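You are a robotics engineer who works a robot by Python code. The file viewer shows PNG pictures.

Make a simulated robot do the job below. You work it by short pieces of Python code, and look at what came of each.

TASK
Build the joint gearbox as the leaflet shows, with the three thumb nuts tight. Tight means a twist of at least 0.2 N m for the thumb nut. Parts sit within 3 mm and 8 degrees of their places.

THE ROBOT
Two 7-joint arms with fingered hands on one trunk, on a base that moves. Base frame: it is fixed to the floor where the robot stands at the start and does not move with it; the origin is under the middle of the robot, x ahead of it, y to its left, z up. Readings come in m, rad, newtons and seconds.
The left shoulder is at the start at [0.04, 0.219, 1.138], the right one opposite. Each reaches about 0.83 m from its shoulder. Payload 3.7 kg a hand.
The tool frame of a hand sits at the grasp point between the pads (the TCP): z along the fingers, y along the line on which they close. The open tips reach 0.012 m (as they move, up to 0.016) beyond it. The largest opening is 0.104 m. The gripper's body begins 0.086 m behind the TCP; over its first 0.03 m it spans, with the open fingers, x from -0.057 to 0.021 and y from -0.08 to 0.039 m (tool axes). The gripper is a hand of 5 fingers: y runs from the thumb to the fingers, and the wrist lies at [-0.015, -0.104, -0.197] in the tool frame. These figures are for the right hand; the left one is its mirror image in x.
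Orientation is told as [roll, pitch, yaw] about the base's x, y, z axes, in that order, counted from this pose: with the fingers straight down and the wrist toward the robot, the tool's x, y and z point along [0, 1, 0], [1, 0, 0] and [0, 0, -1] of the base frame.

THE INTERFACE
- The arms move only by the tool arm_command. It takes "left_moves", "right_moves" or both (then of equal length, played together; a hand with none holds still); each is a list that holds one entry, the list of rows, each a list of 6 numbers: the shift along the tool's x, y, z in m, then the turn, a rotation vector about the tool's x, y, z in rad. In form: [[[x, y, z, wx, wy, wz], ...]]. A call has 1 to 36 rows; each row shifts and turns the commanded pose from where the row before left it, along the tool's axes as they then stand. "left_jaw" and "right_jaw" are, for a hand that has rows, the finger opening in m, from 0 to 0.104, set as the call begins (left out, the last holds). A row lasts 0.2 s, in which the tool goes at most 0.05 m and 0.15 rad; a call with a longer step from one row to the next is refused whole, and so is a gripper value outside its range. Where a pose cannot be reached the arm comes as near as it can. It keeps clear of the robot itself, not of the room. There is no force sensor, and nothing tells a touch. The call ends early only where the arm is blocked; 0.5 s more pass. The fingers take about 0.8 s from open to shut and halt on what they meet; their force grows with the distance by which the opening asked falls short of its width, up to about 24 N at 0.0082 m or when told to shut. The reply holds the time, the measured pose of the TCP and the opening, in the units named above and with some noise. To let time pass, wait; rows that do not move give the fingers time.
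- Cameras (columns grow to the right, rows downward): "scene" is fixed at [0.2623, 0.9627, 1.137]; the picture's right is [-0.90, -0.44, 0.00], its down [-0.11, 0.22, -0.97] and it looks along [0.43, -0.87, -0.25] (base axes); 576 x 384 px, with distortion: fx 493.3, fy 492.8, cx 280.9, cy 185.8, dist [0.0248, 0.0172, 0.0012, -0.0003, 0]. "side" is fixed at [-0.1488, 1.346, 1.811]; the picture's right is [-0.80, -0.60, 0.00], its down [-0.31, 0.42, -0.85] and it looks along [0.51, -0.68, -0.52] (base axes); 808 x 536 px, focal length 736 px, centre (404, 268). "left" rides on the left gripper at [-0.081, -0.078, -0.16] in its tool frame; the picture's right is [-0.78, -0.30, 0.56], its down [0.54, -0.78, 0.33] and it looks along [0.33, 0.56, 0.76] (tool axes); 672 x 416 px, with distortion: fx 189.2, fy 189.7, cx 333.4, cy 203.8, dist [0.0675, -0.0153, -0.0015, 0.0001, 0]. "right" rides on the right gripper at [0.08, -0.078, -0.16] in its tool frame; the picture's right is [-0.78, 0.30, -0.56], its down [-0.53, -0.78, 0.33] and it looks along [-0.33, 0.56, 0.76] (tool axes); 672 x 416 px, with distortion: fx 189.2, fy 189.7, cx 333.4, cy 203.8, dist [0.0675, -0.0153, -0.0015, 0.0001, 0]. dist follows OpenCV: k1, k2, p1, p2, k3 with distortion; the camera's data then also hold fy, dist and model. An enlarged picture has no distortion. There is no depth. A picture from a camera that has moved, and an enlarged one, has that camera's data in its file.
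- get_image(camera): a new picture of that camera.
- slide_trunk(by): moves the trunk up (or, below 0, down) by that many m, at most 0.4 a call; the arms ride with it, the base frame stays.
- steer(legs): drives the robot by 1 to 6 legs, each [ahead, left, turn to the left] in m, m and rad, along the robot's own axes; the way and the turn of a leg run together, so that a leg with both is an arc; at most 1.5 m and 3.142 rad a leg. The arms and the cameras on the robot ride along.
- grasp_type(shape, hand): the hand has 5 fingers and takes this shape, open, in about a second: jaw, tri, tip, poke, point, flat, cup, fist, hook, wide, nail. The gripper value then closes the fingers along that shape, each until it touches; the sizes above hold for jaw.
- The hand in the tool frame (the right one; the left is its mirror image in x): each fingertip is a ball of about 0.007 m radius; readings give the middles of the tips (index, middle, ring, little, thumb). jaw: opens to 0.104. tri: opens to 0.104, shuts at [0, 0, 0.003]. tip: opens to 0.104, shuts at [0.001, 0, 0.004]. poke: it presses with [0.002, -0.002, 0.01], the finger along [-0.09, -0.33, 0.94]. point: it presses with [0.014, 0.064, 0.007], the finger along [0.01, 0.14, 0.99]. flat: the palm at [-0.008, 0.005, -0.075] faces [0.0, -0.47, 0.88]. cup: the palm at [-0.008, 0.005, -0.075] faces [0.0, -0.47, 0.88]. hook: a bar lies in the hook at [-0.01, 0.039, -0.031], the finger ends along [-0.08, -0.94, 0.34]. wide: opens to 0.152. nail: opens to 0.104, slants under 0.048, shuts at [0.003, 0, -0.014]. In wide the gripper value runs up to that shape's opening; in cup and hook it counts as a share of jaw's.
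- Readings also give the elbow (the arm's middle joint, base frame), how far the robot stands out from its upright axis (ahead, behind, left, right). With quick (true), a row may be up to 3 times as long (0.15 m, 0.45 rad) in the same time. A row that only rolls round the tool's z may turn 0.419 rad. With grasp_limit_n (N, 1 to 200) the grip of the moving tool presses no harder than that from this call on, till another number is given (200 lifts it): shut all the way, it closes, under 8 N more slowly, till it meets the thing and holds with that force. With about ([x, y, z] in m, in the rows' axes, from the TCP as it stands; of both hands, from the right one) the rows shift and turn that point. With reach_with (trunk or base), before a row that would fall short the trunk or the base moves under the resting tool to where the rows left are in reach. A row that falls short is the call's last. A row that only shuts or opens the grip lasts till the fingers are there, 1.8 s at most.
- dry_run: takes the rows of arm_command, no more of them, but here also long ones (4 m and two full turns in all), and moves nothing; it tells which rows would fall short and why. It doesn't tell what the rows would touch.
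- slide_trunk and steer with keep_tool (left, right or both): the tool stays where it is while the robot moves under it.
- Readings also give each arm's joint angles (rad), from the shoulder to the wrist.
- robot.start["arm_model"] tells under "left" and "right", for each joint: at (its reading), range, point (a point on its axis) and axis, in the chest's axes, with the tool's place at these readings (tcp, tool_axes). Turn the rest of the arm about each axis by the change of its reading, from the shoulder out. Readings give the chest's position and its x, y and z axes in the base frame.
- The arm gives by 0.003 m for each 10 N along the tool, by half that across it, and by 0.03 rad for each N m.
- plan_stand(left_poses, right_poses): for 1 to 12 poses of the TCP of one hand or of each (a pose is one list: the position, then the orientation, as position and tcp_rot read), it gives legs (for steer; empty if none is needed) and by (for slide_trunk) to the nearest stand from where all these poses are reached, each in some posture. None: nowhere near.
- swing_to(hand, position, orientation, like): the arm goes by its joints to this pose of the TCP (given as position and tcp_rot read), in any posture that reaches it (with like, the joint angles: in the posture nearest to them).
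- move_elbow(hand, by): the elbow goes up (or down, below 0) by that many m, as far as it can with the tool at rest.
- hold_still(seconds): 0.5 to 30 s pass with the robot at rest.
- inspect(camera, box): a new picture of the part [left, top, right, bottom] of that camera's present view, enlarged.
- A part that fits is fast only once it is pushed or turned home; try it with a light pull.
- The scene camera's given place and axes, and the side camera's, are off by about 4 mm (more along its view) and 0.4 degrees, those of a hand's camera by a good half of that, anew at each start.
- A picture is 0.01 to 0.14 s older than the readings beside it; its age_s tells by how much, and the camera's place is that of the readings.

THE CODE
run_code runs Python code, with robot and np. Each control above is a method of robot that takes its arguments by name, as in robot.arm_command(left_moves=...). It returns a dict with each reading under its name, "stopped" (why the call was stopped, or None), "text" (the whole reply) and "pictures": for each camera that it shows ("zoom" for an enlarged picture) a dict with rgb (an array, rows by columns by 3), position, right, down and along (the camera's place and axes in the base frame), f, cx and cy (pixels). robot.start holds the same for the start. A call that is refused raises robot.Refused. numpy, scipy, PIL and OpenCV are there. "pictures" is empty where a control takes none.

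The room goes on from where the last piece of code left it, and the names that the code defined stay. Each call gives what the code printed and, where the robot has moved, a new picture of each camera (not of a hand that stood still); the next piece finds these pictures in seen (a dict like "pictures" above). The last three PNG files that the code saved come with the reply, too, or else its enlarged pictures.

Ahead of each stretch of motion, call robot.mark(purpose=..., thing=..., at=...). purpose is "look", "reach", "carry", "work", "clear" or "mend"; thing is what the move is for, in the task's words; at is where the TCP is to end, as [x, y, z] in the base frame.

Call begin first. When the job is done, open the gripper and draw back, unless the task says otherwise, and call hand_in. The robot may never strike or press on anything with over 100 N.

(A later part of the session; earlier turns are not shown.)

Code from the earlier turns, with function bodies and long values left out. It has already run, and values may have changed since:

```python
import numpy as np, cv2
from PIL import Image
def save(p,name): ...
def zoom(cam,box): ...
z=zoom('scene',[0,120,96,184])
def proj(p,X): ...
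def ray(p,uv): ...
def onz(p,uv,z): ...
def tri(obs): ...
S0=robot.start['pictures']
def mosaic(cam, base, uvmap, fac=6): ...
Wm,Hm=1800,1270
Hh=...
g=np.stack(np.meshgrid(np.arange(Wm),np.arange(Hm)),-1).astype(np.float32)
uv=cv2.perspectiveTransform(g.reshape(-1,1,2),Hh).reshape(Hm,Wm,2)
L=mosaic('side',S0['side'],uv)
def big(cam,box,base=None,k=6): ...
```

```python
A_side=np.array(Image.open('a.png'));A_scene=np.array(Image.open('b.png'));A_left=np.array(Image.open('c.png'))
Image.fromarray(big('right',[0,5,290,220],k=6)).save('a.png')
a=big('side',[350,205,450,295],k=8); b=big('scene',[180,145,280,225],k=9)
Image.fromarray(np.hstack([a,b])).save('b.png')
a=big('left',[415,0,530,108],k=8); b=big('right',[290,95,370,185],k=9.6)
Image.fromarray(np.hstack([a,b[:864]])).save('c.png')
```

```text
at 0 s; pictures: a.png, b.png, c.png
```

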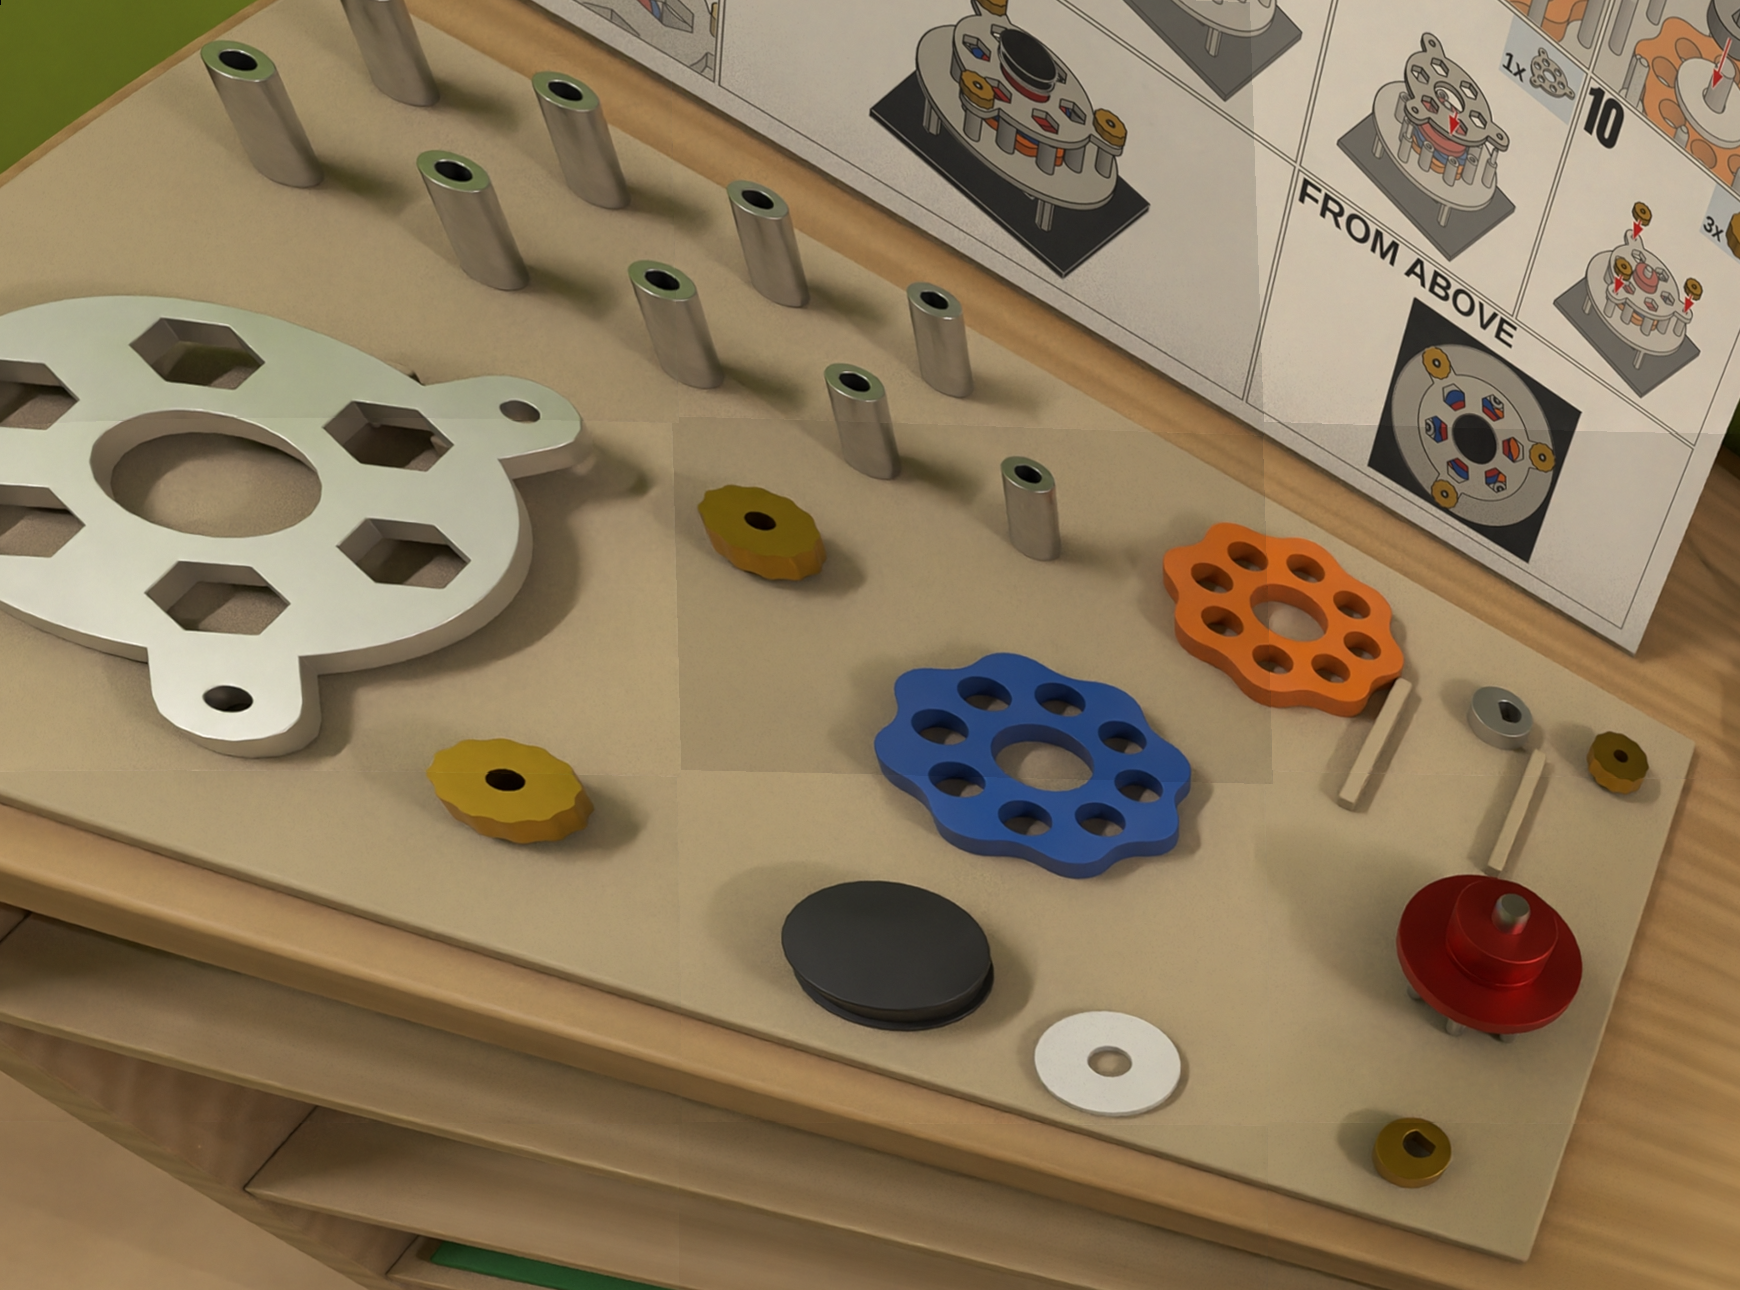

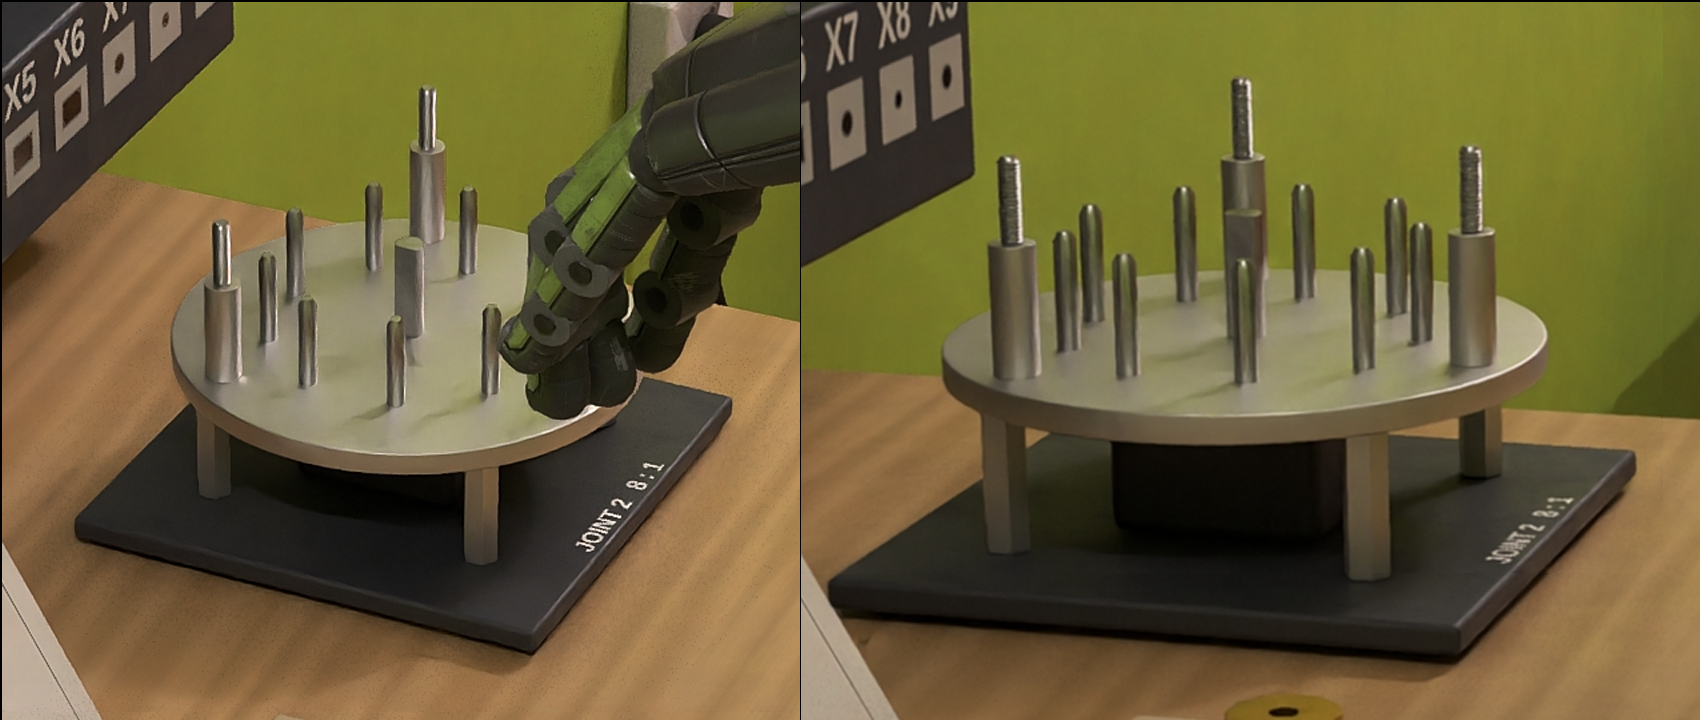

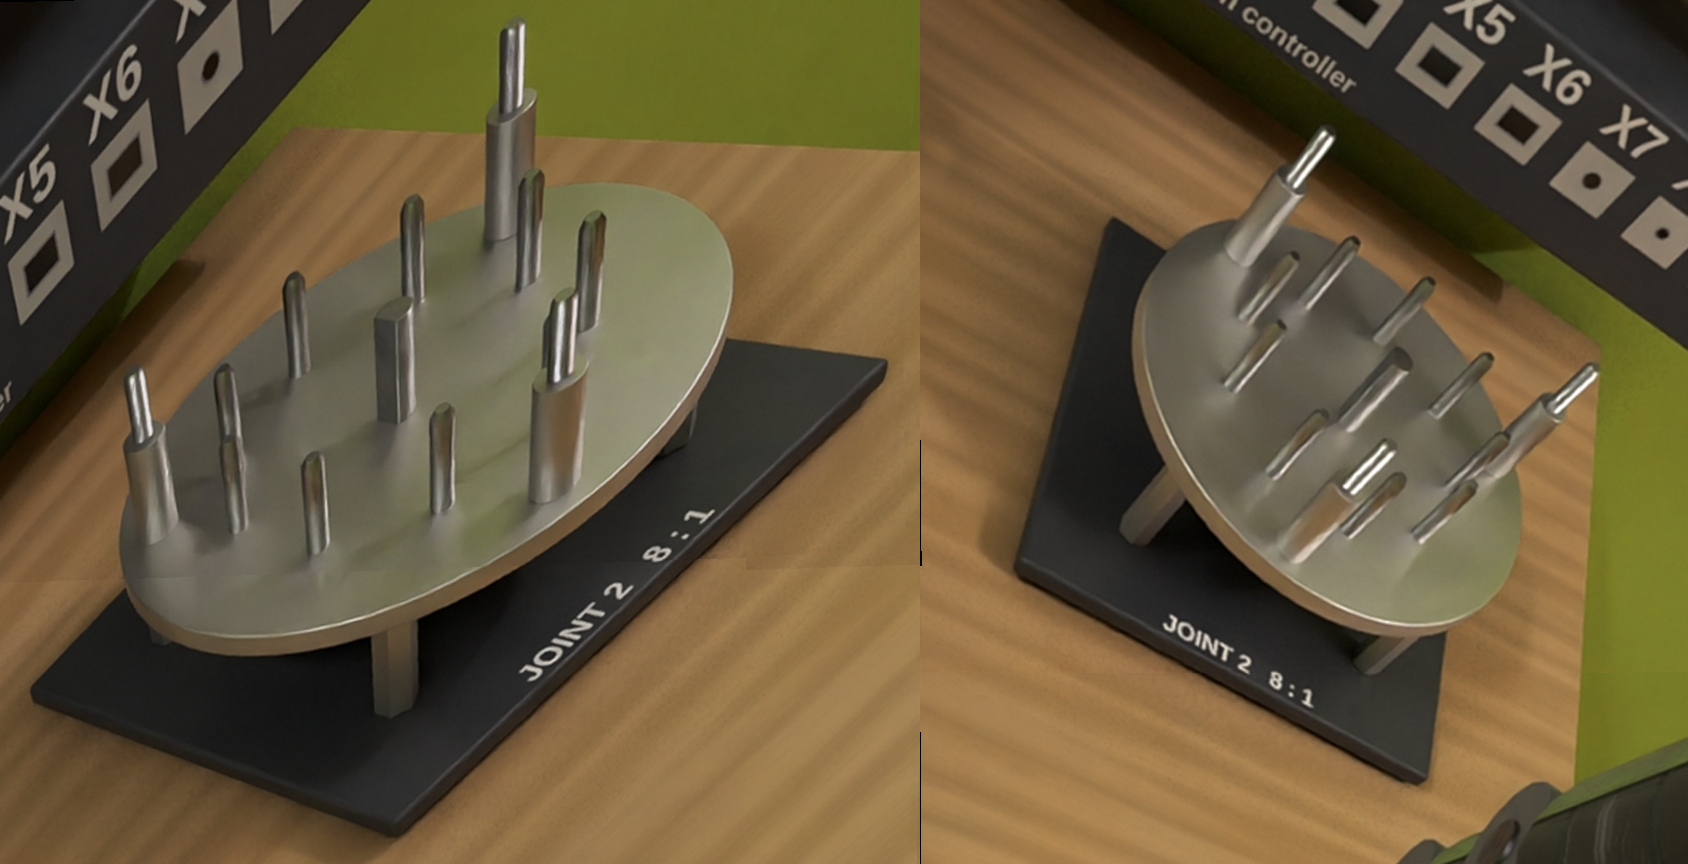

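```python
from scipy.optimize import least_squares
from scipy.spatial.transform import Rotation as Rot
np.set_printoptions(precision=4,suppress=True,linewidth=160)
names='nutA gray brass hub washer orange blue cap nutB nutC cv1 cv2 cv3 R1 R2 R3 R4 R5 R6 R7 R8 R9'.split()
O={}
def add(cam,box,k,d):
    for n,uv in d.items():
        if uv is not None: O.setdefault(n,{})[cam]=(np.array(uv)+0.5)/k+np.array(box)
add('side',[285,280],7,dict(zip(names,[(780,139),(736,223),(1357,326),(1130,141),(1274,504),(656,362),(924,508),(1184,573),(703,630),(1057,731),(640,724),(999,852),(672,1014),(609,450),(545,532),(477,618),(406,709),(331,803),(398,491),(328,575),(254,664),(177,756)])))
add('scene',[80,195],6,dict(zip(names,[(922,175),(890,236),(1575,256),(1316,79),(1555,392),(826,335),(1170,418),(1495,437),(940,530),(1410,577),(883,616),(1384,703),(999,917),(797,367),(731,437),(657,516),(574,604),(478,706),(541,419),(456,496),(361,582),(252,681)])))
add('left',[310,110],7,dict(zip(names,[(830,140),(744,246),(1364,483),(1100,270),(1104,718),(602,412),(729,643),(925,814),(488,733),(699,960),(398,822),(598,1061),(307,1101),(477,549),(395,628),(318,704),(242,777),(169,849),(329,556),(256,629),(186,700),(118,769)])))
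add('right',[0,5],6,dict(zip(names,[(1620,756),(1508,712),(1418,1143),(1512,908),(1109,1061),(1288,612),(1041,757),(886,945),(759,521),(505,779),(519,411),(227,698),None,(1027,474),(854,382),(661,280),(452,171),(237,60),(933,300),(757,200),(565,92),None])))
add('side',[285,280],7,dict(m1=(700,100),m2=(1480,294),m3=(968,1190),m4=(37,892)))
add('scene',[80,195],6,dict(m1=(826,178),m2=(1675,241),m3=(1492,1103),m4=(39,902)))
add('left',[310,110],7,dict(m1=(812,60),m2=(1627,421),m3=(436,1366)))
add('right',[0,5],6,dict(m1=(1695,742),m2=(1528,1258)))
add('side',[350,205],8,dict(s1=(221,222),s2=(427,88),shaft=(409,243)))
add('scene',[180,145],9,dict(s1=(208,158),s2=(441,80),s3=(670,148),shaft=(444,213)))
add('left',[415,0],8,dict(s1=(134,372),s2=(513,24),s3=(565,293),shaft=(394,308)))
add('right',[290,95],9.6,dict(s1=(406,131),s2=(671,368),s3=(467,444),shaft=(480,360)))
def adj(p,d):
    q=dict(p); R=Rot.from_rotvec(d[3:6]).as_matrix()
    q['position']=np.array(p['position'])+d[:3]
    for k in('right','down','along'): q[k]=R@np.array(p[k])
    return q
cams=['side','scene','left','right']; N=list(O)
X0=np.array([tri([(S0[c],uv) for c,uv in O[n].items()])[0] for n in N])
def res(x):
    C={c:adj(S0[c],x[6*i:6*i+6]) for i,c in enumerate(cams)}; X=x[24:].reshape(-1,3); r=[]
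    for j,n in enumerate(N):
        for c,uv in O[n].items(): r+=list((proj(C[c],X[j])-uv)/0.15)
    for i,c in enumerate(cams):
        s=1 if i<2 else 0.55
        r+=list(x[6*i:6*i+3]/(0.004*s))+list(x[6*i+3:6*i+6]/(0.007*s))
    z=[X[N.index('R%d'%i),2] for i in range(1,10)]; r+=list((z-np.mean(z))/0.0002)
    z=[X[N.index('s%d'%i),2] for i in range(1,4)]; r+=list((z-np.mean(z))/0.0002)
    z=[X[N.index('nut'+i),2] for i in 'ABC']; r+=list((z-np.mean(z))/0.0002)
    z=[X[N.index('m%d'%i),2] for i in range(1,5)]; r+=list((z-np.mean(z))/0.0004)
    return np.array(r)
s=least_squares(res,np.r_[np.zeros(24),X0.ravel()],x_scale=0.001,loss='soft_l1')
print(np.sqrt(np.mean(res(s.x)**2))); print(s.x[:24].reshape(4,6))
D0={c:s.x[6*i:6*i+6] for i,c in enumerate(cams)}
P={n:s.x[24:].reshape(-1,3)[j] for j,n in enumerate(N)}
for n in N: print(n,P[n],tri([(adj(S0[c],D0[c]),uv) for c,uv in O[n].items()])[1])
```

```text
0.6174261526478723
[[ 0.      0.0003 -0.     -0.0054 -0.0002  0.0004]
 [-0.0016 -0.002   0.      0.0008 -0.0024 -0.0001]
 [ 0.0008  0.0016  0.0006  0.0017  0.0034 -0.0015]
 [-0.0003 -0.0009 -0.0006  0.0009 -0.0005  0.0004]]
nutA [0.7502 0.1768 0.824 ] [0.0001 0.0001 0.0002 0.0002]
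gray [0.7345 0.2217 0.8201] [0.     0.0001 0.0002 0.0001]
brass [0.5366 0.1452 0.8199] [0.0001 0.0001 0.0001 0.0002]
hub [0.6145 0.1651 0.8714] [0.0005 0.0004 0.0005 0.0006]
washer [0.5111 0.2342 0.8138] [0.0001 0.0001 0.0001 0.0002]
orange [0.7069 0.2996 0.8201] [0.0001 0.0001 0.0002 0.0002]
blue [0.5918 0.3099 0.8204] [0.0005 0.0003 0.0003 0.0004]
cap [0.5066 0.2925 0.8246] [0.0005 0.0005 0.0007 0.0006]
nutB [0.6078 0.401  0.824 ] [0.0002 0.0001 0.0002 0.0001]
nutC [0.4966 0.3751 0.8241] [0.0002 0.0001 0.0001 0.0001]
cv1 [0.5935 0.4491 0.8269] [0.0002 0.0001 0.0001 0.    ]
cv2 [0.4828 0.4232 0.819 ] [0.0001 0.0001 0.0001 0.0002]
cv3 [0.5155 0.5322 0.8205] [0.0003 0.0001 0.0002]
R1 [0.671  0.3669 0.8419] [0.0002 0.0002 0.     0.0001]
R2 [0.6607 0.4106 0.8418] [0.0002 0.     0.0003 0.0002]
R3 [0.6504 0.4545 0.8418] [0.0002 0.0002 0.0001 0.0001]
R4 [0.64   0.4982 0.842 ] [0.0001 0.0001 0.0002 0.0001]
R5 [0.6298 0.5419 0.842 ] [0.0001 0.0001 0.0001 0.0001]
R6 [0.7093 0.4221 0.8419] [0.0001 0.0001 0.0001 0.0001]
R7 [0.6991 0.4658 0.8418] [0.0002 0.0001 0.0002 0.0002]
R8 [0.6886 0.5095 0.8418] [0.0001 0.0001 0.0001 0.0002]
R9 [0.6783 0.5532 0.8419] [0.0002 0.0001 0.0001]
m1 [0.801  0.1572 0.8093] [0.0001 0.0002 0.0005 0.0007]
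m2 [0.5219 0.0907 0.809 ] [0.0007 0.0004 0.0002 0.0007]
m3 [0.4185 0.5272 0.8082] [0.0002 0.0005 0.0003]
m4 [0.698  0.5934 0.8091] [0. 0.]
s1 [0.8907 0.072  0.9155] [0.0003 0.0002 0.0003 0.0001]
s2 [ 0.8946 -0.0419  0.9155] [0.0002 0.     0.0001 0.0002]
shaft [0.8603 0.0131 0.8928] [0.0001 0.0002 0.0003 0.0001]
s3 [0.7947 0.0111 0.9155] [0.0004 0.0005 0.0003]
at 0 s; pictures: none, as the robot has not moved
```

```python
def ortho(cam,base,D,c,z,half,res=0.0001):
    # view from above: up = +x, left = +y
    n=int(2*half/res); t=(np.arange(n)+0.5)*res-half
    X=np.stack(np.broadcast_arrays(c[0]-t[:,None],c[1]-t[None,:],z),-1)
    uv=proj(adj(base,D),X)
    return mosaic(cam,base,uv)
def mosaic(cam,base,uvmap,fac=6):
    H,W=base['rgb'].shape[:2]; tw,th=W/fac,H/fac
    dirs=ray(base,uvmap)
    out=np.zeros(uvmap.shape[:2]+(3,),np.uint8); done=np.zeros(uvmap.shape[:2],bool)
    u0,v0=np.maximum(uvmap.reshape(-1,2).min(0)-1,0); u1,v1=np.minimum(uvmap.reshape(-1,2).max(0),[W,H])
    for v in np.arange(v0,v1,th*0.8):
        for u in np.arange(u0,u1,tw*0.8):
            uu=min(u,W-tw); vv=min(v,H-th)
            m=(uvmap[...,0]>=uu)&(uvmap[...,0]<=uu+tw)&(uvmap[...,1]>=vv)&(uvmap[...,1]<=vv+th)&~done
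            if not m.any(): continue
            z=zoom(cam,[uu,vv,uu+tw,vv+th])
            q=(proj(z,np.array(z['position'])+dirs)-0.5).astype(np.float32)
            im=cv2.remap(z['rgb'],q[...,0],q[...,1],cv2.INTER_CUBIC)
            ok=(q[...,0]>1)&(q[...,0]<W-2)&(q[...,1]>1)&(q[...,1]<H-2)&~done
            out[ok]=im[ok]; done|=ok
    return out
def grid(im,step,col=(0,255,255)):
    im=im.copy(); n=im.shape[0]; c=n//2
    ov=im.copy()
    for k in range(-(c//step),c//step+1):
        cv2.line(ov,(c+k*step,0),(c+k*step,n),col,1); cv2.line(ov,(0,c+k*step),(n,c+k*step),col,1)
    return cv2.addWeighted(ov,0.3,im,0.7,0)
rows=[]
for n in ['brass','gray','shaft']:
    rows.append(np.hstack([grid(ortho(c,S0[c],D0[c],P[n],P[n][2],0.018,0.00009),int(0.005/0.00009)) for c in cams]))
Image.fromarray(np.vstack(rows)).save('a.png')
rows=[]
for n in ['orange','blue']:
    rows.append(np.hstack([grid(ortho(c,S0[c],D0[c],P[n],P[n][2],0.045,0.000125),80) for c in ['side','left']]))
Image.fromarray(np.vstack(rows)).save('b.png')
```

```text
at 0 s; pictures: a.png, b.png
```

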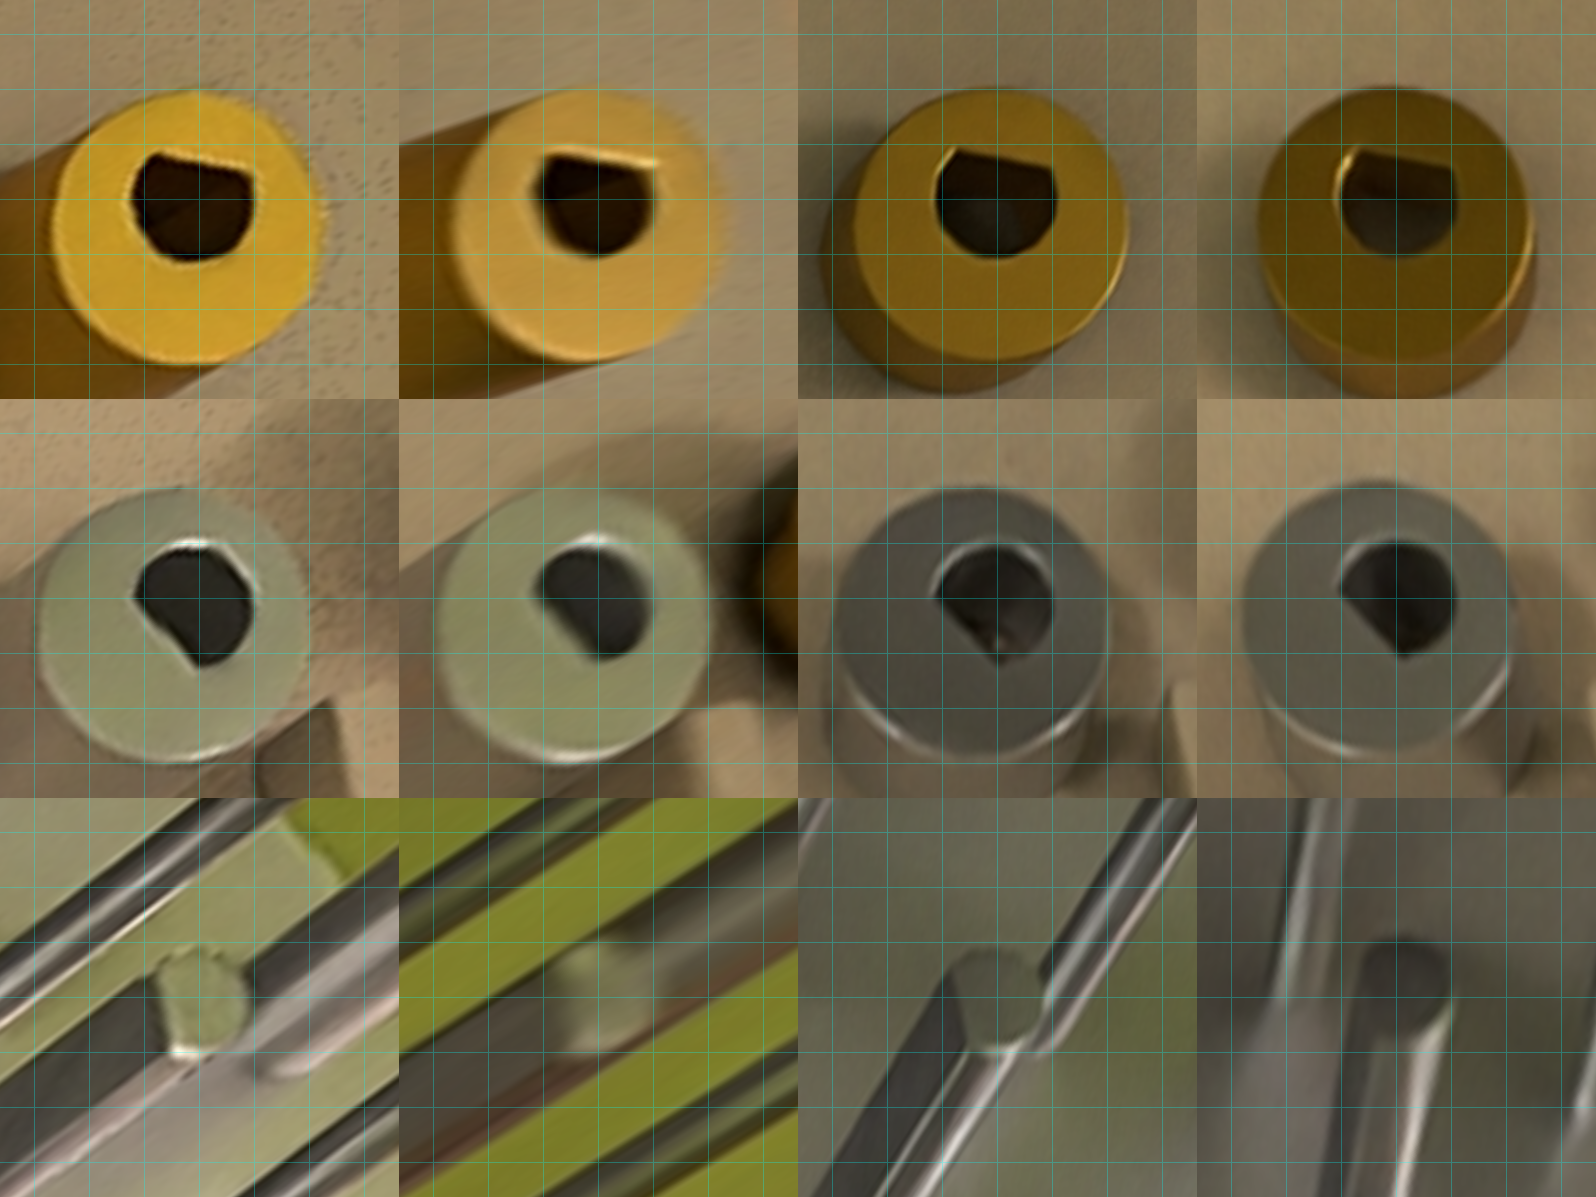

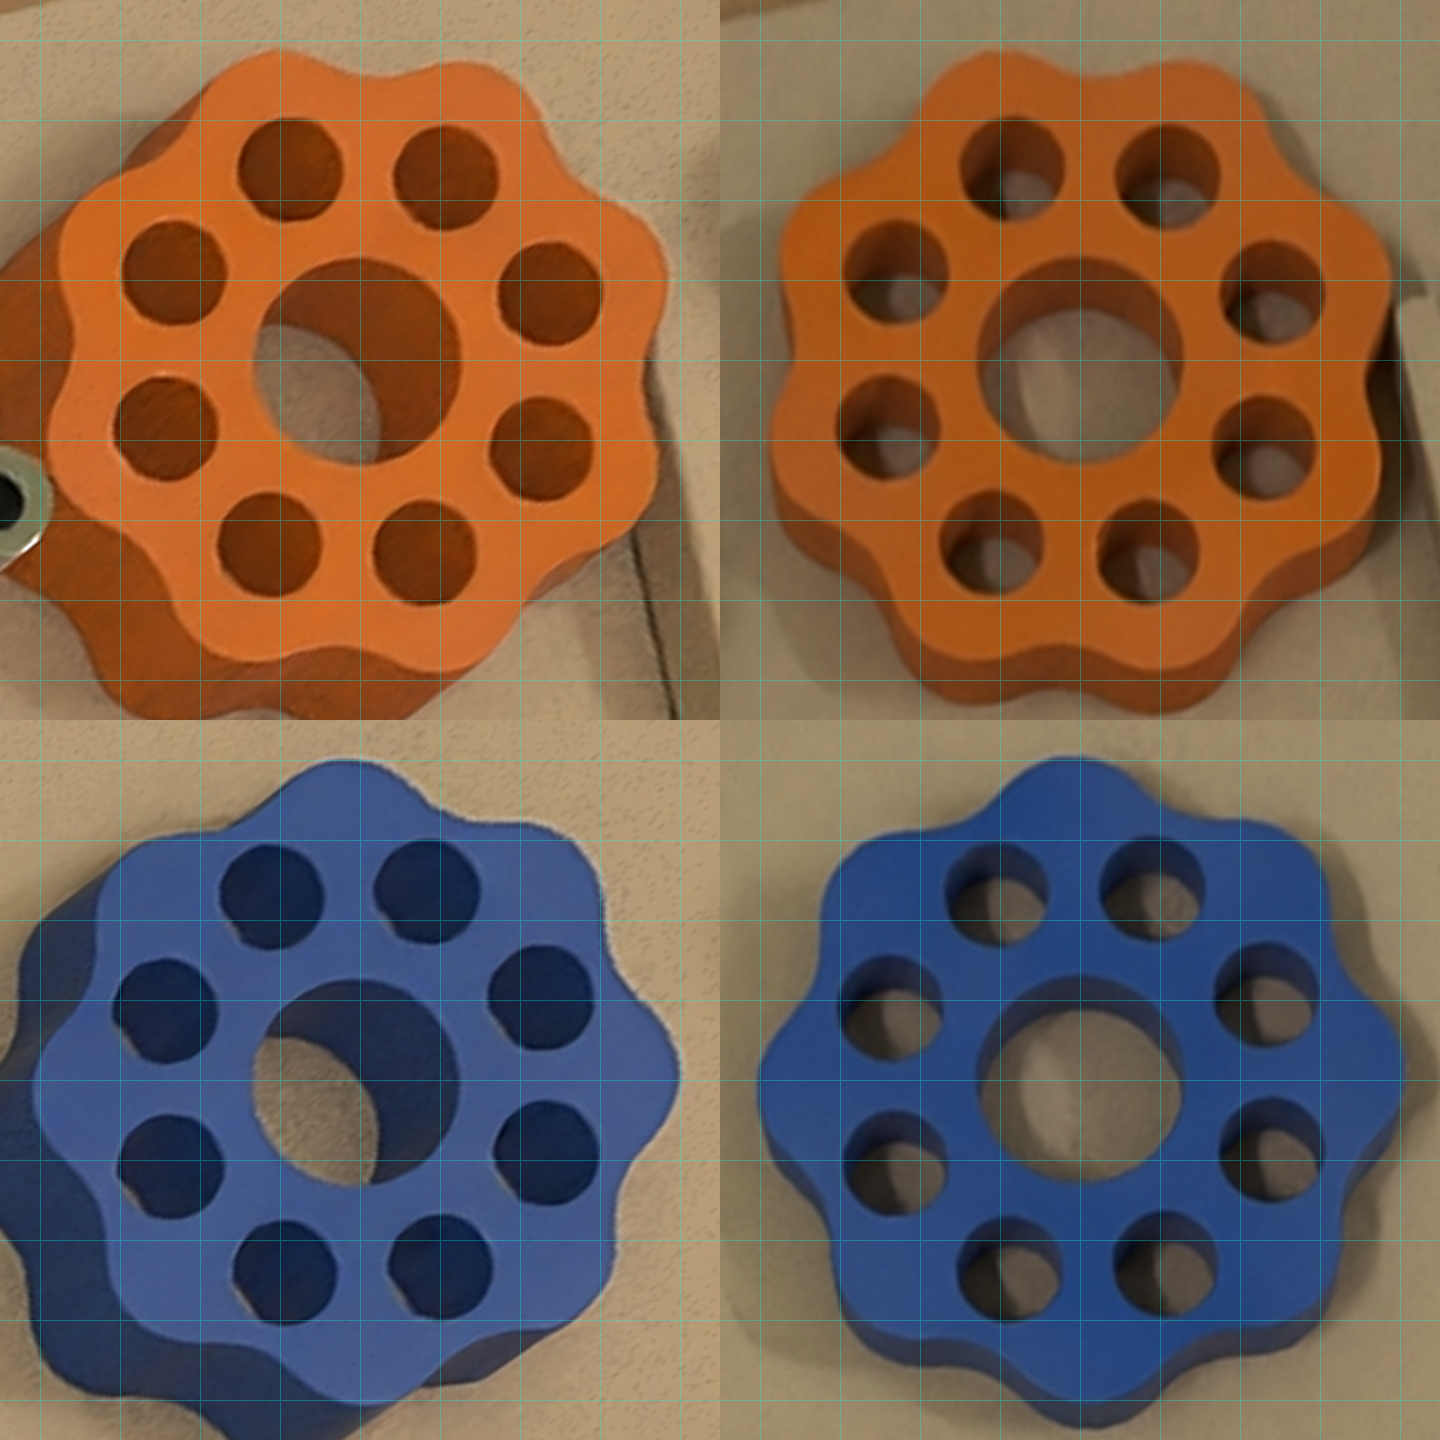

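```python
C0={c:adj(S0[c],D0[c]) for c in cams}
def px(box,k,uv): return (np.array(uv,float)+0.5)/k+np.array(box)
# pin tops and feet: scene (offset 800), left
sc=lambda uv:px([180,145],9,(uv[0]-800,uv[1])); lf=lambda uv:px([415,0],8,uv); sd=lambda uv:px([350,205],8,uv); rt=lambda uv:px([290,95],9.6,(uv[0]-920,uv[1]))
pins=[((1063,233),(231,438),(267,255),(1292,255)),((1124,255),(314,454),(307,297),(1279,323)),((1243,260),(442,407),(395,318),(1321,412)),((1361,249),None,(490,306),None),((1421,224),(594,215),None,(1397,477)),((1395,199),(532,172),None,(1469,483)),((1302,185),(412,198),(468,188),None),((1184,187),(294,273),(373,185),(1486,356)),((1091,206),(224,366),(294,210),(1427,281))]
pins=[
 dict(scene=(1063,233),left=(231,438),side=(267,255)),
 dict(scene=(1124,255),left=(314,454),side=(307,297)),
 dict(scene=(1243,260),left=(442,407),side=(395,318)),
]
# project a ring to identify
def show_ring(R,a0,z):
    ims=[]
    for cam,box,k in [('side',[350,205,450,295],8),('scene',[180,145,280,225],9)]:
        pass
for nm,d in dict(a=dict(scene=(1124,255),side=(307,297),left=(231,438)),b=dict(scene=(1243,260),side=(395,318),left=(314,454)),c=dict(scene=(1361,249),side=(490,306),left=(442,407)),d=dict(scene=(1063,233),side=(267,255),left=(224,366)),e=dict(scene=(1091,206),side=(294,210),left=(294,273)),f=dict(scene=(1184,187),side=(373,185),left=(412,198)),g=dict(scene=(1302,185),side=(468,188),left=(532,172)),h=dict(scene=(1395,199),left=(594,215))).items():
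    f=dict(scene=sc,side=sd,left=lf)
    X,r=tri([(C0[c],f[c](uv)) for c,uv in d.items()]); v=X-P['shaft']
    print(nm,X,r,np.hypot(*v[:2]),np.degrees(np.arctan2(v[1],v[0])))
for n in ['s1','s2','s3']:
    v=P[n]-P['shaft']; print(n,np.hypot(*v[:2]),np.degrees(np.arctan2(v[1],v[0])))
print((P['s1']+P['s2']+P['s3'])/3)
def height(p,xy,uv):
    zs=np.linspace(0.75,1.0,2501); X=np.c_[np.tile(xy[:2],(len(zs),1)),zs]; e=np.linalg.norm(proj(p,X)-uv,axis=1); return zs[e.argmin()]
print('plate',height(C0['scene'],P['s1'],sc((1017,371))),height(C0['scene'],P['s3'],sc((1473,359))))
print('shoulder',height(C0['scene'],P['s1'],sc((1012,242))),height(C0['scene'],P['s3'],sc((1471,231))))
# table corners
print('table front-left',onz(C0['side'],np.array([430,462.]),0.805),'front-right',onz(C0['side'],np.array([537,266.]),0.805),'back-left',onz(C0['side'],np.array([196,384.]),0.805))
print('table front-right',onz(C0['scene'],np.array([374,197.]),0.805))
# base outline
for uv in [(552,320),(565,303),(600,291),(650,289),(553,360),(570,400)]:
    print(uv,[onz(C0['left'],np.array(uv,float),z)[:2] for z in (0.15,0.25,0.35)])
for uv in [(190,319),(215,330),(232,360),(237,400),(150,324),(100,348),(60,385)]:
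    print(uv,[onz(C0['right'],np.array(uv,float),z)[:2] for z in (0.15,0.25,0.35)])
def topview(p,z,x0,x1,y0,y1,res):
    xs=np.arange(x1,x0,-res); ys=np.arange(y1,y0,-res)
    X=np.stack(np.broadcast_arrays(xs[:,None],ys[None,:],z),-1); q=proj(p,X).astype(np.float32)
    return cv2.remap(p['rgb'],q[...,0],q[...,1],cv2.INTER_CUBIC)
Image.fromarray(np.hstack([big('left',[520,270,672,416],k=4),big('right',[40,290,250,416],k=4.64)[:584]])).save('a.png')
Image.fromarray(big('side',[480,80,808,536],k=3)).save('b.png')
```

```text
a [0.8668 0.0585 0.8905] [0.0001 0.0002 0.0003] 0.04583685155600561 81.91423132148117
b [0.8363 0.052  0.8907] [0.0002 0.0002 0.0002] 0.04566168965412836 121.7455605887062
c [0.817  0.0276 0.8906] [0.0001 0.     0.0001] 0.04561694988093699 161.54625262879898
d [0.895  0.0437 0.8903] [0.0001 0.0002 0.0001] 0.04619932145598744 41.39597315816064
e [0.9063 0.0146 0.8906] [0.0002 0.0003 0.0003] 0.04604412603618419 1.8657954613345253
f [ 0.8961 -0.0144  0.8909] [0.0001 0.0003 0.0002] 0.04518274552059335 -37.60983001889993
g [ 0.8698 -0.0314  0.8908] [0.0001 0.0001 0.0001] 0.04555644876918285 -77.93612414789668
h [ 0.8389 -0.0273  0.8906] [0. 0.] 0.04571657457043818 -117.8595325287417
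s1 0.06625744050303489 62.67767460168031
s2 0.06491119502472822 -58.061570564468816
s3 0.0656622727926312 -178.22963024181743
[0.86   0.0137 0.9155]
plate 0.8611 0.8608
shoulder 0.8942 0.894
table front-left [0.3936 0.5413 0.805 ] front-right [ 0.5698 -0.1981  0.805 ] back-left [0.9087 0.6576 0.805 ]
table front-right [ 0.5757 -0.2025  0.805 ]
(552, 320) [array([0.2156, 0.1614]), array([0.2298, 0.1742]), array([0.2439, 0.187 ])]
(565, 303) [array([0.2511, 0.0923]), array([0.2622, 0.1111]), array([0.2733, 0.1298])]
(600, 291) [array([ 0.2551, -0.0127]), array([0.2658, 0.0152]), array([0.2766, 0.043 ])]
(650, 289) [array([ 0.2203, -0.1169]), array([ 0.2341, -0.08  ]), array([ 0.2478, -0.0432])]
(553, 360) [array([0.1135, 0.2414]), array([0.1365, 0.2473]), array([0.1595, 0.2532])]
(570, 400) [array([0.0121, 0.2735]), array([0.0439, 0.2766]), array([0.0757, 0.2797])]
(190, 319) [array([0.2545, 0.0425]), array([0.2629, 0.0487]), array([0.2712, 0.0549])]
(215, 330) [array([ 0.2439, -0.0685]), array([ 0.2532, -0.0524]), array([ 0.2625, -0.0362])]
(232, 360) [array([ 0.1676, -0.1948]), array([ 0.1837, -0.1673]), array([ 0.1999, -0.1398])]
(237, 400) [array([ 0.0581, -0.2879]), array([ 0.0841, -0.2521]), array([ 0.11  , -0.2162])]
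(150, 324) [array([0.2076, 0.1529]), array([0.2201, 0.1492]), array([0.2327, 0.1455])]
(100, 348) [array([0.1153, 0.2324]), array([0.1361, 0.2216]), array([0.157 , 0.2107])]
(60, 385) [array([0.0128, 0.2554]), array([0.0428, 0.2425]), array([0.0728, 0.2296])]
at 0 s; pictures: a.png, b.png
```

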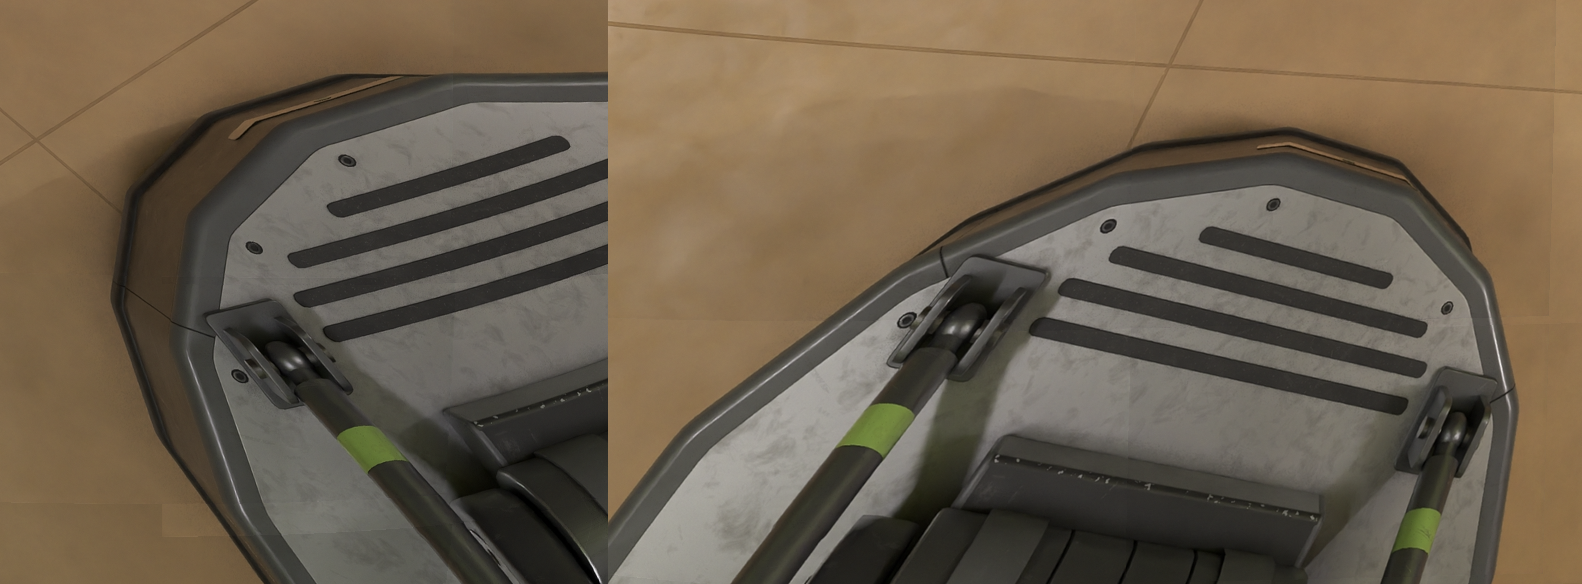

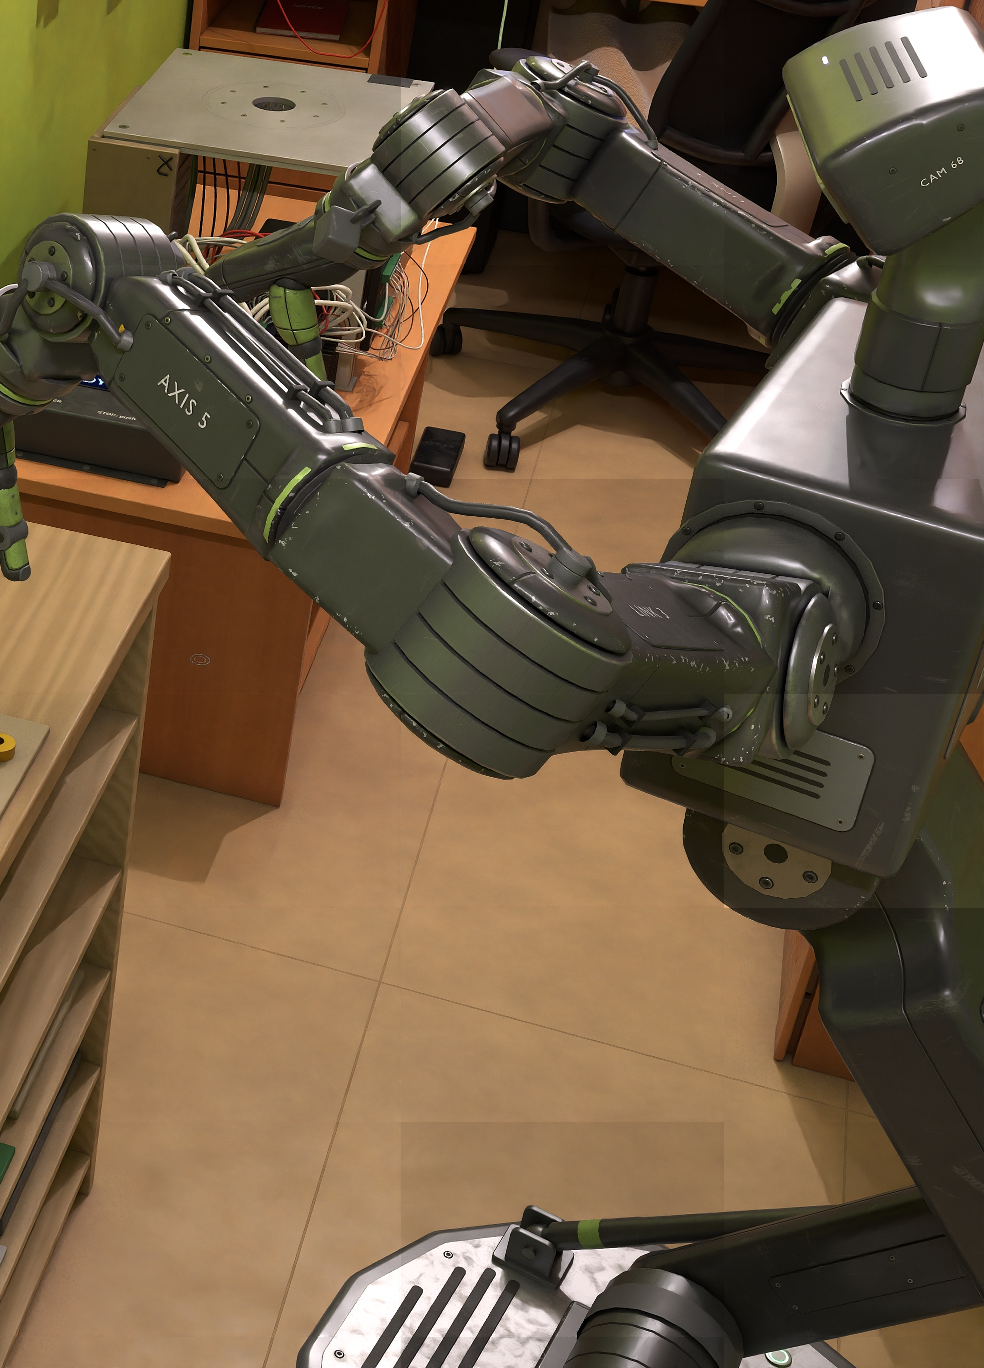

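```python
AM=robot.start['arm_model']
R0=np.array([[0,1,0],[1,0,0],[0,0,-1.]]).T
def Rrpy(rpy): return Rot.from_euler('xyz',rpy).as_matrix()@R0
def Ry(yaw_deg,pitch=0,roll=0): return Rrpy(np.radians([roll,pitch,yaw_deg]))
def rpy(R): return Rot.from_matrix(R@R0.T).as_euler('xyz')
def fk(h,q,full=False):
    m=AM[h]; R=np.eye(3); t=np.zeros(3); pts=[];axs=[]
    for i in range(7):
        a=np.array(m['axis'][i]); a=a/np.linalg.norm(a); p=np.array(m['point'][i])
        pts.append(R@p+t); axs.append(R@a)
        Ri=Rot.from_rotvec(a*(q[i]-m['at'][i])).as_matrix()
        t=R@(p-Ri@p)+t; R=R@Ri
    p=R@np.array(m['tcp'])+t; Rt=R@np.array(m['tool_axes']).T
    return (p,Rt,np.array(pts),np.array(axs)) if full else (p,Rt)
def ik(h,p,R,q0,it=60):
    lo,hi=np.array(AM[h]['range']).T; q=np.array(q0,float); mid=(lo+hi)/2; hr=(hi-lo)/2
    for k in range(it):
        pp,RR,pts,axs=fk(h,q,True)
        e=np.r_[p-pp,0.3*Rot.from_matrix(R@RR.T).as_rotvec()]
        J=np.vstack([np.cross(axs,pp-pts).T,0.3*axs.T])
        Ji=J.T@np.linalg.inv(J@J.T+1e-4*np.eye(6))
        g=-((q-mid)/hr)**7*0.15
        dq=Ji@e+(np.eye(7)-Ji@J)@g*(k<it-8)
        dq*=min(1,0.3/np.abs(dq).max()); q=np.clip(q+dq,lo+0.02,hi-0.02)
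    return q,np.linalg.norm(e)
def Rz(a): return Rot.from_euler('z',a).as_matrix()
def tochest(st,p,R):
    A=Rz(np.radians(st[2])); return A.T@(np.array(p)-np.array([st[0],st[1],st[3]])),A.T@R
nT=np.array([0.972,0.2346]); tT=np.array([-0.2346,0.972])
q0=robot.start['right_joint angles']
P['cover']=(P['cv1']+P['cv2']+P['cv3'])/3
def yawrange(st,p,ys=range(-90,151,15)):
    s=''
    for y in ys:
        pc,Rc=tochest(st,p,Ry(y)); best=None
        q,e=ik('right',pc,Rc,[1.2,0.6,-0.9,1.3,-1.2,1.2,-1.0],40)
        lo,hi=np.array(AM['right']['range']).T; m=np.minimum(q-lo,hi-q).min()
        s+='.' if e>0.002 else ('#' if m>0.2 else 'o')
    return s
import time;t0=time.time()
for rel,vs,zc in [(15,0.03,1.2),(25,0.03,1.2),(25,0.03,1.1)]:
    hd=13.5+rel; a=np.radians(rel)
    vc=vs-(0.04*np.sin(a)-0.221*np.cos(a)); c=0.19*nT+vc*tT; st=(c[0],c[1],hd,zc); print(np.round(st,3),'yaw -90..150')
    for n,z in [('brass',0.82),('washer',0.82),('cap',0.82),('nutC',0.82),('cover',0.82),('R9',0.84),('shaft',0.88),('s2',0.91),('s3',0.91)]:
        print('  %-7s'%n,yawrange(st,np.r_[P[n][:2],z]))
print(time.time()-t0)
```

```text
[ 0.13   0.271 28.5    1.2  ] yaw -90..150
  brass   ###oo.....#...###
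  washer  #####oo...o#..###
  cap     #######o..o#o.###
  nutC    ########ooo##o###
  cover   #############.###
  R9      ....o######......
  shaft   #######o.........
  s2      .######..........
  s3      ########.........
[ 0.135  0.252 38.5    1.2  ] yaw -90..150
  brass   #oooo.....o#...##
  washer  ####ooo....o...##
  cap     ######o....oo..##
  nutC    ########o.o##o.##
  cover   #########o###..##
  R9      ...o#######o.....
  shaft   ########.........
  s2      #######..........
  s3      ########.......o.
[ 0.135  0.252 38.5    1.1  ] yaw -90..150
  brass   oo.........o...##
  washer  ##oo...........##
  cap     ####oo......o..##
  nutC    #######oooooo..##
  cover   #############..##
  R9      ...########o...#.
  shaft   o######o.........
  s2      #######..........
  s3      ooo#####.........
18.2951443195343
at 0 s; pictures: none, as the robot has not moved
```

```python
def rotm(a,t):
    a=a/np.linalg.norm(a); K=np.array([[0,-a[2],a[1]],[a[2],0,-a[0]],[-a[1],a[0],0]])
    t=np.asarray(t,float)[...,None,None]
    return np.eye(3)+np.sin(t)*K+(1-np.cos(t))*(K@K)
class Arm:
    def __init__(s,h):
        m=AM[h]; s.h=h; s.lo,s.hi=np.array(m['range']).T
        p,R,pts,axs=fk(h,np.zeros(7),True); s.ax=axs; s.S=pts[1]; s.E=pts[3]; s.W=pts[5]; s.R=R; s.wt=R.T@(s.W-p)
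        s.q4=np.linspace(s.lo[3],s.hi[3],500); s.W4=(rotm(axs[3],s.q4)@(s.W-s.E))+s.E-s.S; s.d4=np.linalg.norm(s.W4,axis=1)
arm=Arm('right'); print(arm.ax,arm.S,arm.E,arm.W,arm.wt,arm.d4.max(),arm.q4[arm.d4.argmax()],arm.d4[-1]); print(arm.R)
```

```text
[[ 0.     -1.     -0.0019]
 [-1.     -0.     -0.0015]
 [ 0.0014  0.0018 -1.    ]
 [ 0.0001 -1.     -0.0018]
 [ 0.0015  0.0017 -1.    ]
 [ 0.0002 -1.     -0.0017]
 [ 0.0015  0.0016 -1.    ]] [ 0.0382 -0.2213  0.0003] [ 0.0587 -0.2207 -0.3168] [ 0.0391 -0.2202 -0.6097] [-0.0149 -0.1046 -0.1973] 0.6113069577346156 0.12927641282565128 0.22776530509054738
[[-0.0002  0.7996 -0.6006]
 [ 1.      0.0011  0.0012]
 [ 0.0016 -0.6006 -0.7996]]
at 0 s; pictures: none, as the robot has not moved
```

```python
def allsol(a,p,R,n=72):
    w=p+R@a.wt-a.S; d=np.linalg.norm(w); i0=a.d4.argmax()
    if d>a.d4[i0]-0.003 or d<a.d4[-1]: return np.zeros((0,7))
    q4=np.interp(-d,-a.d4[i0:],a.q4[i0:]); R4=rotm(a.ax[3],q4); w0=R4@(a.W-a.E)+a.E-a.S
    Ra=Rot.align_vectors([w],[w0])[0].as_matrix()
    Rs=rotm(w,np.linspace(0,2*np.pi,n,endpoint=False))@Ra
    e=Rot.from_matrix(Rs).as_euler('YXZ'); qa=-e
    qb=np.c_[qa[:,0]+np.pi,np.pi-qa[:,1],qa[:,2]+np.pi]
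    Rw=np.transpose(Rs@R4,(0,2,1))@(R@a.R.T)
    e=-Rot.from_matrix(Rw).as_euler('ZYZ'); e2=np.c_[e[:,0]+np.pi,-e[:,1],e[:,2]+np.pi]
    out=[]
    for s_ in(qa,qb):
        for w_ in(e,e2):
            q=np.c_[s_,np.full(n,q4),w_]; mid=(a.lo+a.hi)/2
            out.append((q-mid+np.pi)%(2*np.pi)-np.pi+mid)
    q=np.vstack(out); m=np.minimum(q-a.lo,a.hi-q).min(1)
    return q[m>0]
def marg(a,q): return np.minimum(q-a.lo,a.hi-q).min(-1)
import warnings; warnings.filterwarnings('ignore')
def yr(st,p,ys=range(-120,151,15),pitch=0):
    s=''
    for y in ys:
        pc,Rc=tochest(st,p,Ry(y,pitch)); q=allsol(arm,pc,Rc)
        if len(q): q=q[(q[:,5]>0)&(q[:,1]<1.6)]
        s+=('|' if y==0 else '')+('.' if len(q)==0 else ('#' if marg(arm,q).max()>0.2 else 'o'))
    return s
for rel,vs,zc in [(0,-0.03,1.2),(10,0.0,1.2),(20,0.0,1.2),(20,0.0,1.12),(35,0.0,1.2)]:
    hd=13.5+rel; a=np.radians(rel)
    vc=vs-(0.04*np.sin(a)-0.221*np.cos(a)); c=0.19*nT+vc*tT; st=(c[0],c[1],hd,zc); print(np.round(st,3),'yaw -120..150')
    for n,z in [('brass',0.82),('washer',0.82),('nutC',0.82),('cover',0.82),('R9',0.84),('shaft',0.88),('s2',0.91),('s3',0.91)]:
        print('  %-7s'%n,yr(st,np.r_[P[n][:2],z]))
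```

```text
[ 0.14  0.23 13.5   1.2 ] yaw -120..150
  brass   ########|o.o########
  washer  ########|#ooo#######
  nutC    oooooo##|###########
  cover   ......oo|##########o
  R9      ........|...........
  shaft   ....####|####.......
  s2      ....####|###........
  s3      .#######|#######....
[ 0.135  0.249 23.5    1.2  ] yaw -120..150
  brass   #######o|..oo#######
  washer  ########|#o.o#######
  nutC    ########|###oo######
  cover   ...ooo##|###########
  R9      ........|o######....
  shaft   ..######|#####......
  s2      ...#####|###........
  s3      ########|########...
[ 0.139  0.233 33.5    1.2  ] yaw -120..150
  brass   #####ooo|..ooo######
  washer  #######o|oo..oo#####
  nutC    ########|###oo######
  cover   ooo#####|###########
  R9      .......#|########...
  shaft   .#######|######.....
  s2      ..######|#####......
  s3      ########|##########.
[ 0.139  0.233 33.5    1.12 ] yaw -120..150
  brass   ####oo..|....ooo####
  washer  ######oo|.....oo####
  nutC    ########|###o#######
  cover   ########|###########
  R9      ......o#|#####o###..
  shaft   .#######|#######....
  s2      ..######|#####......
  s3      ########|#########oo
[ 0.148  0.198 48.5    1.2  ] yaw -120..150
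  brass   ####ooo.|...ooo#####
  washer  ######oo|o...ooo####
  nutC    ########|###o.o#####
  cover   ########|###########
  R9      ......##|#########..
  shaft   ########|########...
  s2      ########|######.....
  s3      ########|###########
at 0 s; pictures: none, as the robot has not moved
```

```python
ST={'r':robot.start}
def brief(r):
    ST['r']=r
    print('t',r['t'],'stop',r['stopped'],'pos',r['right_position'],'rpy',np.round(np.degrees(r['right_tcp_rot']),2),'w',r['right_gripper_width'],'q',r['right_joint angles'],'chest',r['chest position'])
robot.mark(purpose='reach',thing='brass eccentric cam',at=[0.476,0.495,1.165])
r=robot.slide_trunk(by=0.06); brief(r)
r=robot.steer(legs=[[0.203,0.1857,0.585]]); brief(r); print(r['text'])
```

```text
t 1.3 stop None pos [0.4268, 0.0341, 1.1655] rpy [-0.06  0.06  0.  ] w 0.1034 q [1.861, 0.215, -1.309, 1.847, -1.866, 1.829, -1.595] chest [0.003, 0.0019, 1.1966]
t 4.0 stop None pos [0.4735, 0.4967, 1.1657] rpy [ 0.    0.06 34.26] w 0.1034 q [1.862, 0.216, -1.309, 1.847, -1.864, 1.831, -1.595] chest [0.1415, 0.2338, 1.1973]
t: 4.0
left_position: [0.2979, 0.808, 1.2063]
left_tcp_rot: [-0.005, 0.001, 0.6]
left_gripper_width: 0.1037
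left_shape: jaw
left_fingertips: [[-0.0063, 0.0577, 0.0031], [0.0111, 0.0594, 0.0036], [0.0277, 0.0602, -0.0001], [0.0427, 0.0572, -0.0184], [0.0005, -0.058, 0.0018]]
left_joint angles: [-0.19, 2.005, 0.548, 1.778, 1.799, -1.196, 0.45]
left_elbow: [-0.074, 0.6921, 1.3366]
right_position: [0.4735, 0.4967, 1.1657]
right_tcp_rot: [0.0, 0.001, 0.598]
right_gripper_width: 0.1034
right_shape: jaw
right_fingertips: [[0.0061, 0.0584, 0.0042], [-0.0105, 0.0599, 0.0041], [-0.0281, 0.059, -0.0005], [-0.0429, 0.0563, -0.0198], [0.0002, -0.0592, 0.0022]]
right_joint angles: [1.862, 0.216, -1.309, 1.847, -1.864, 1.831, -1.595]
right_elbow: [0.5737, 0.1989, 1.2939]
trunk travel left (down, up): [-0.435, 0.037]
robot x, y, heading: [0.1409, 0.2281, 0.603]
stands out: [0.533, 0.318, 0.58, 0.324]
chest position: [0.1415, 0.2338, 1.1973]
chest axes: [[0.8261, 0.5636, -0.0022], [-0.5636, 0.8261, -0.0025], [0.0004, 0.0033, 1.0]]
at 4 s; pictures: scene, right, left, side
```

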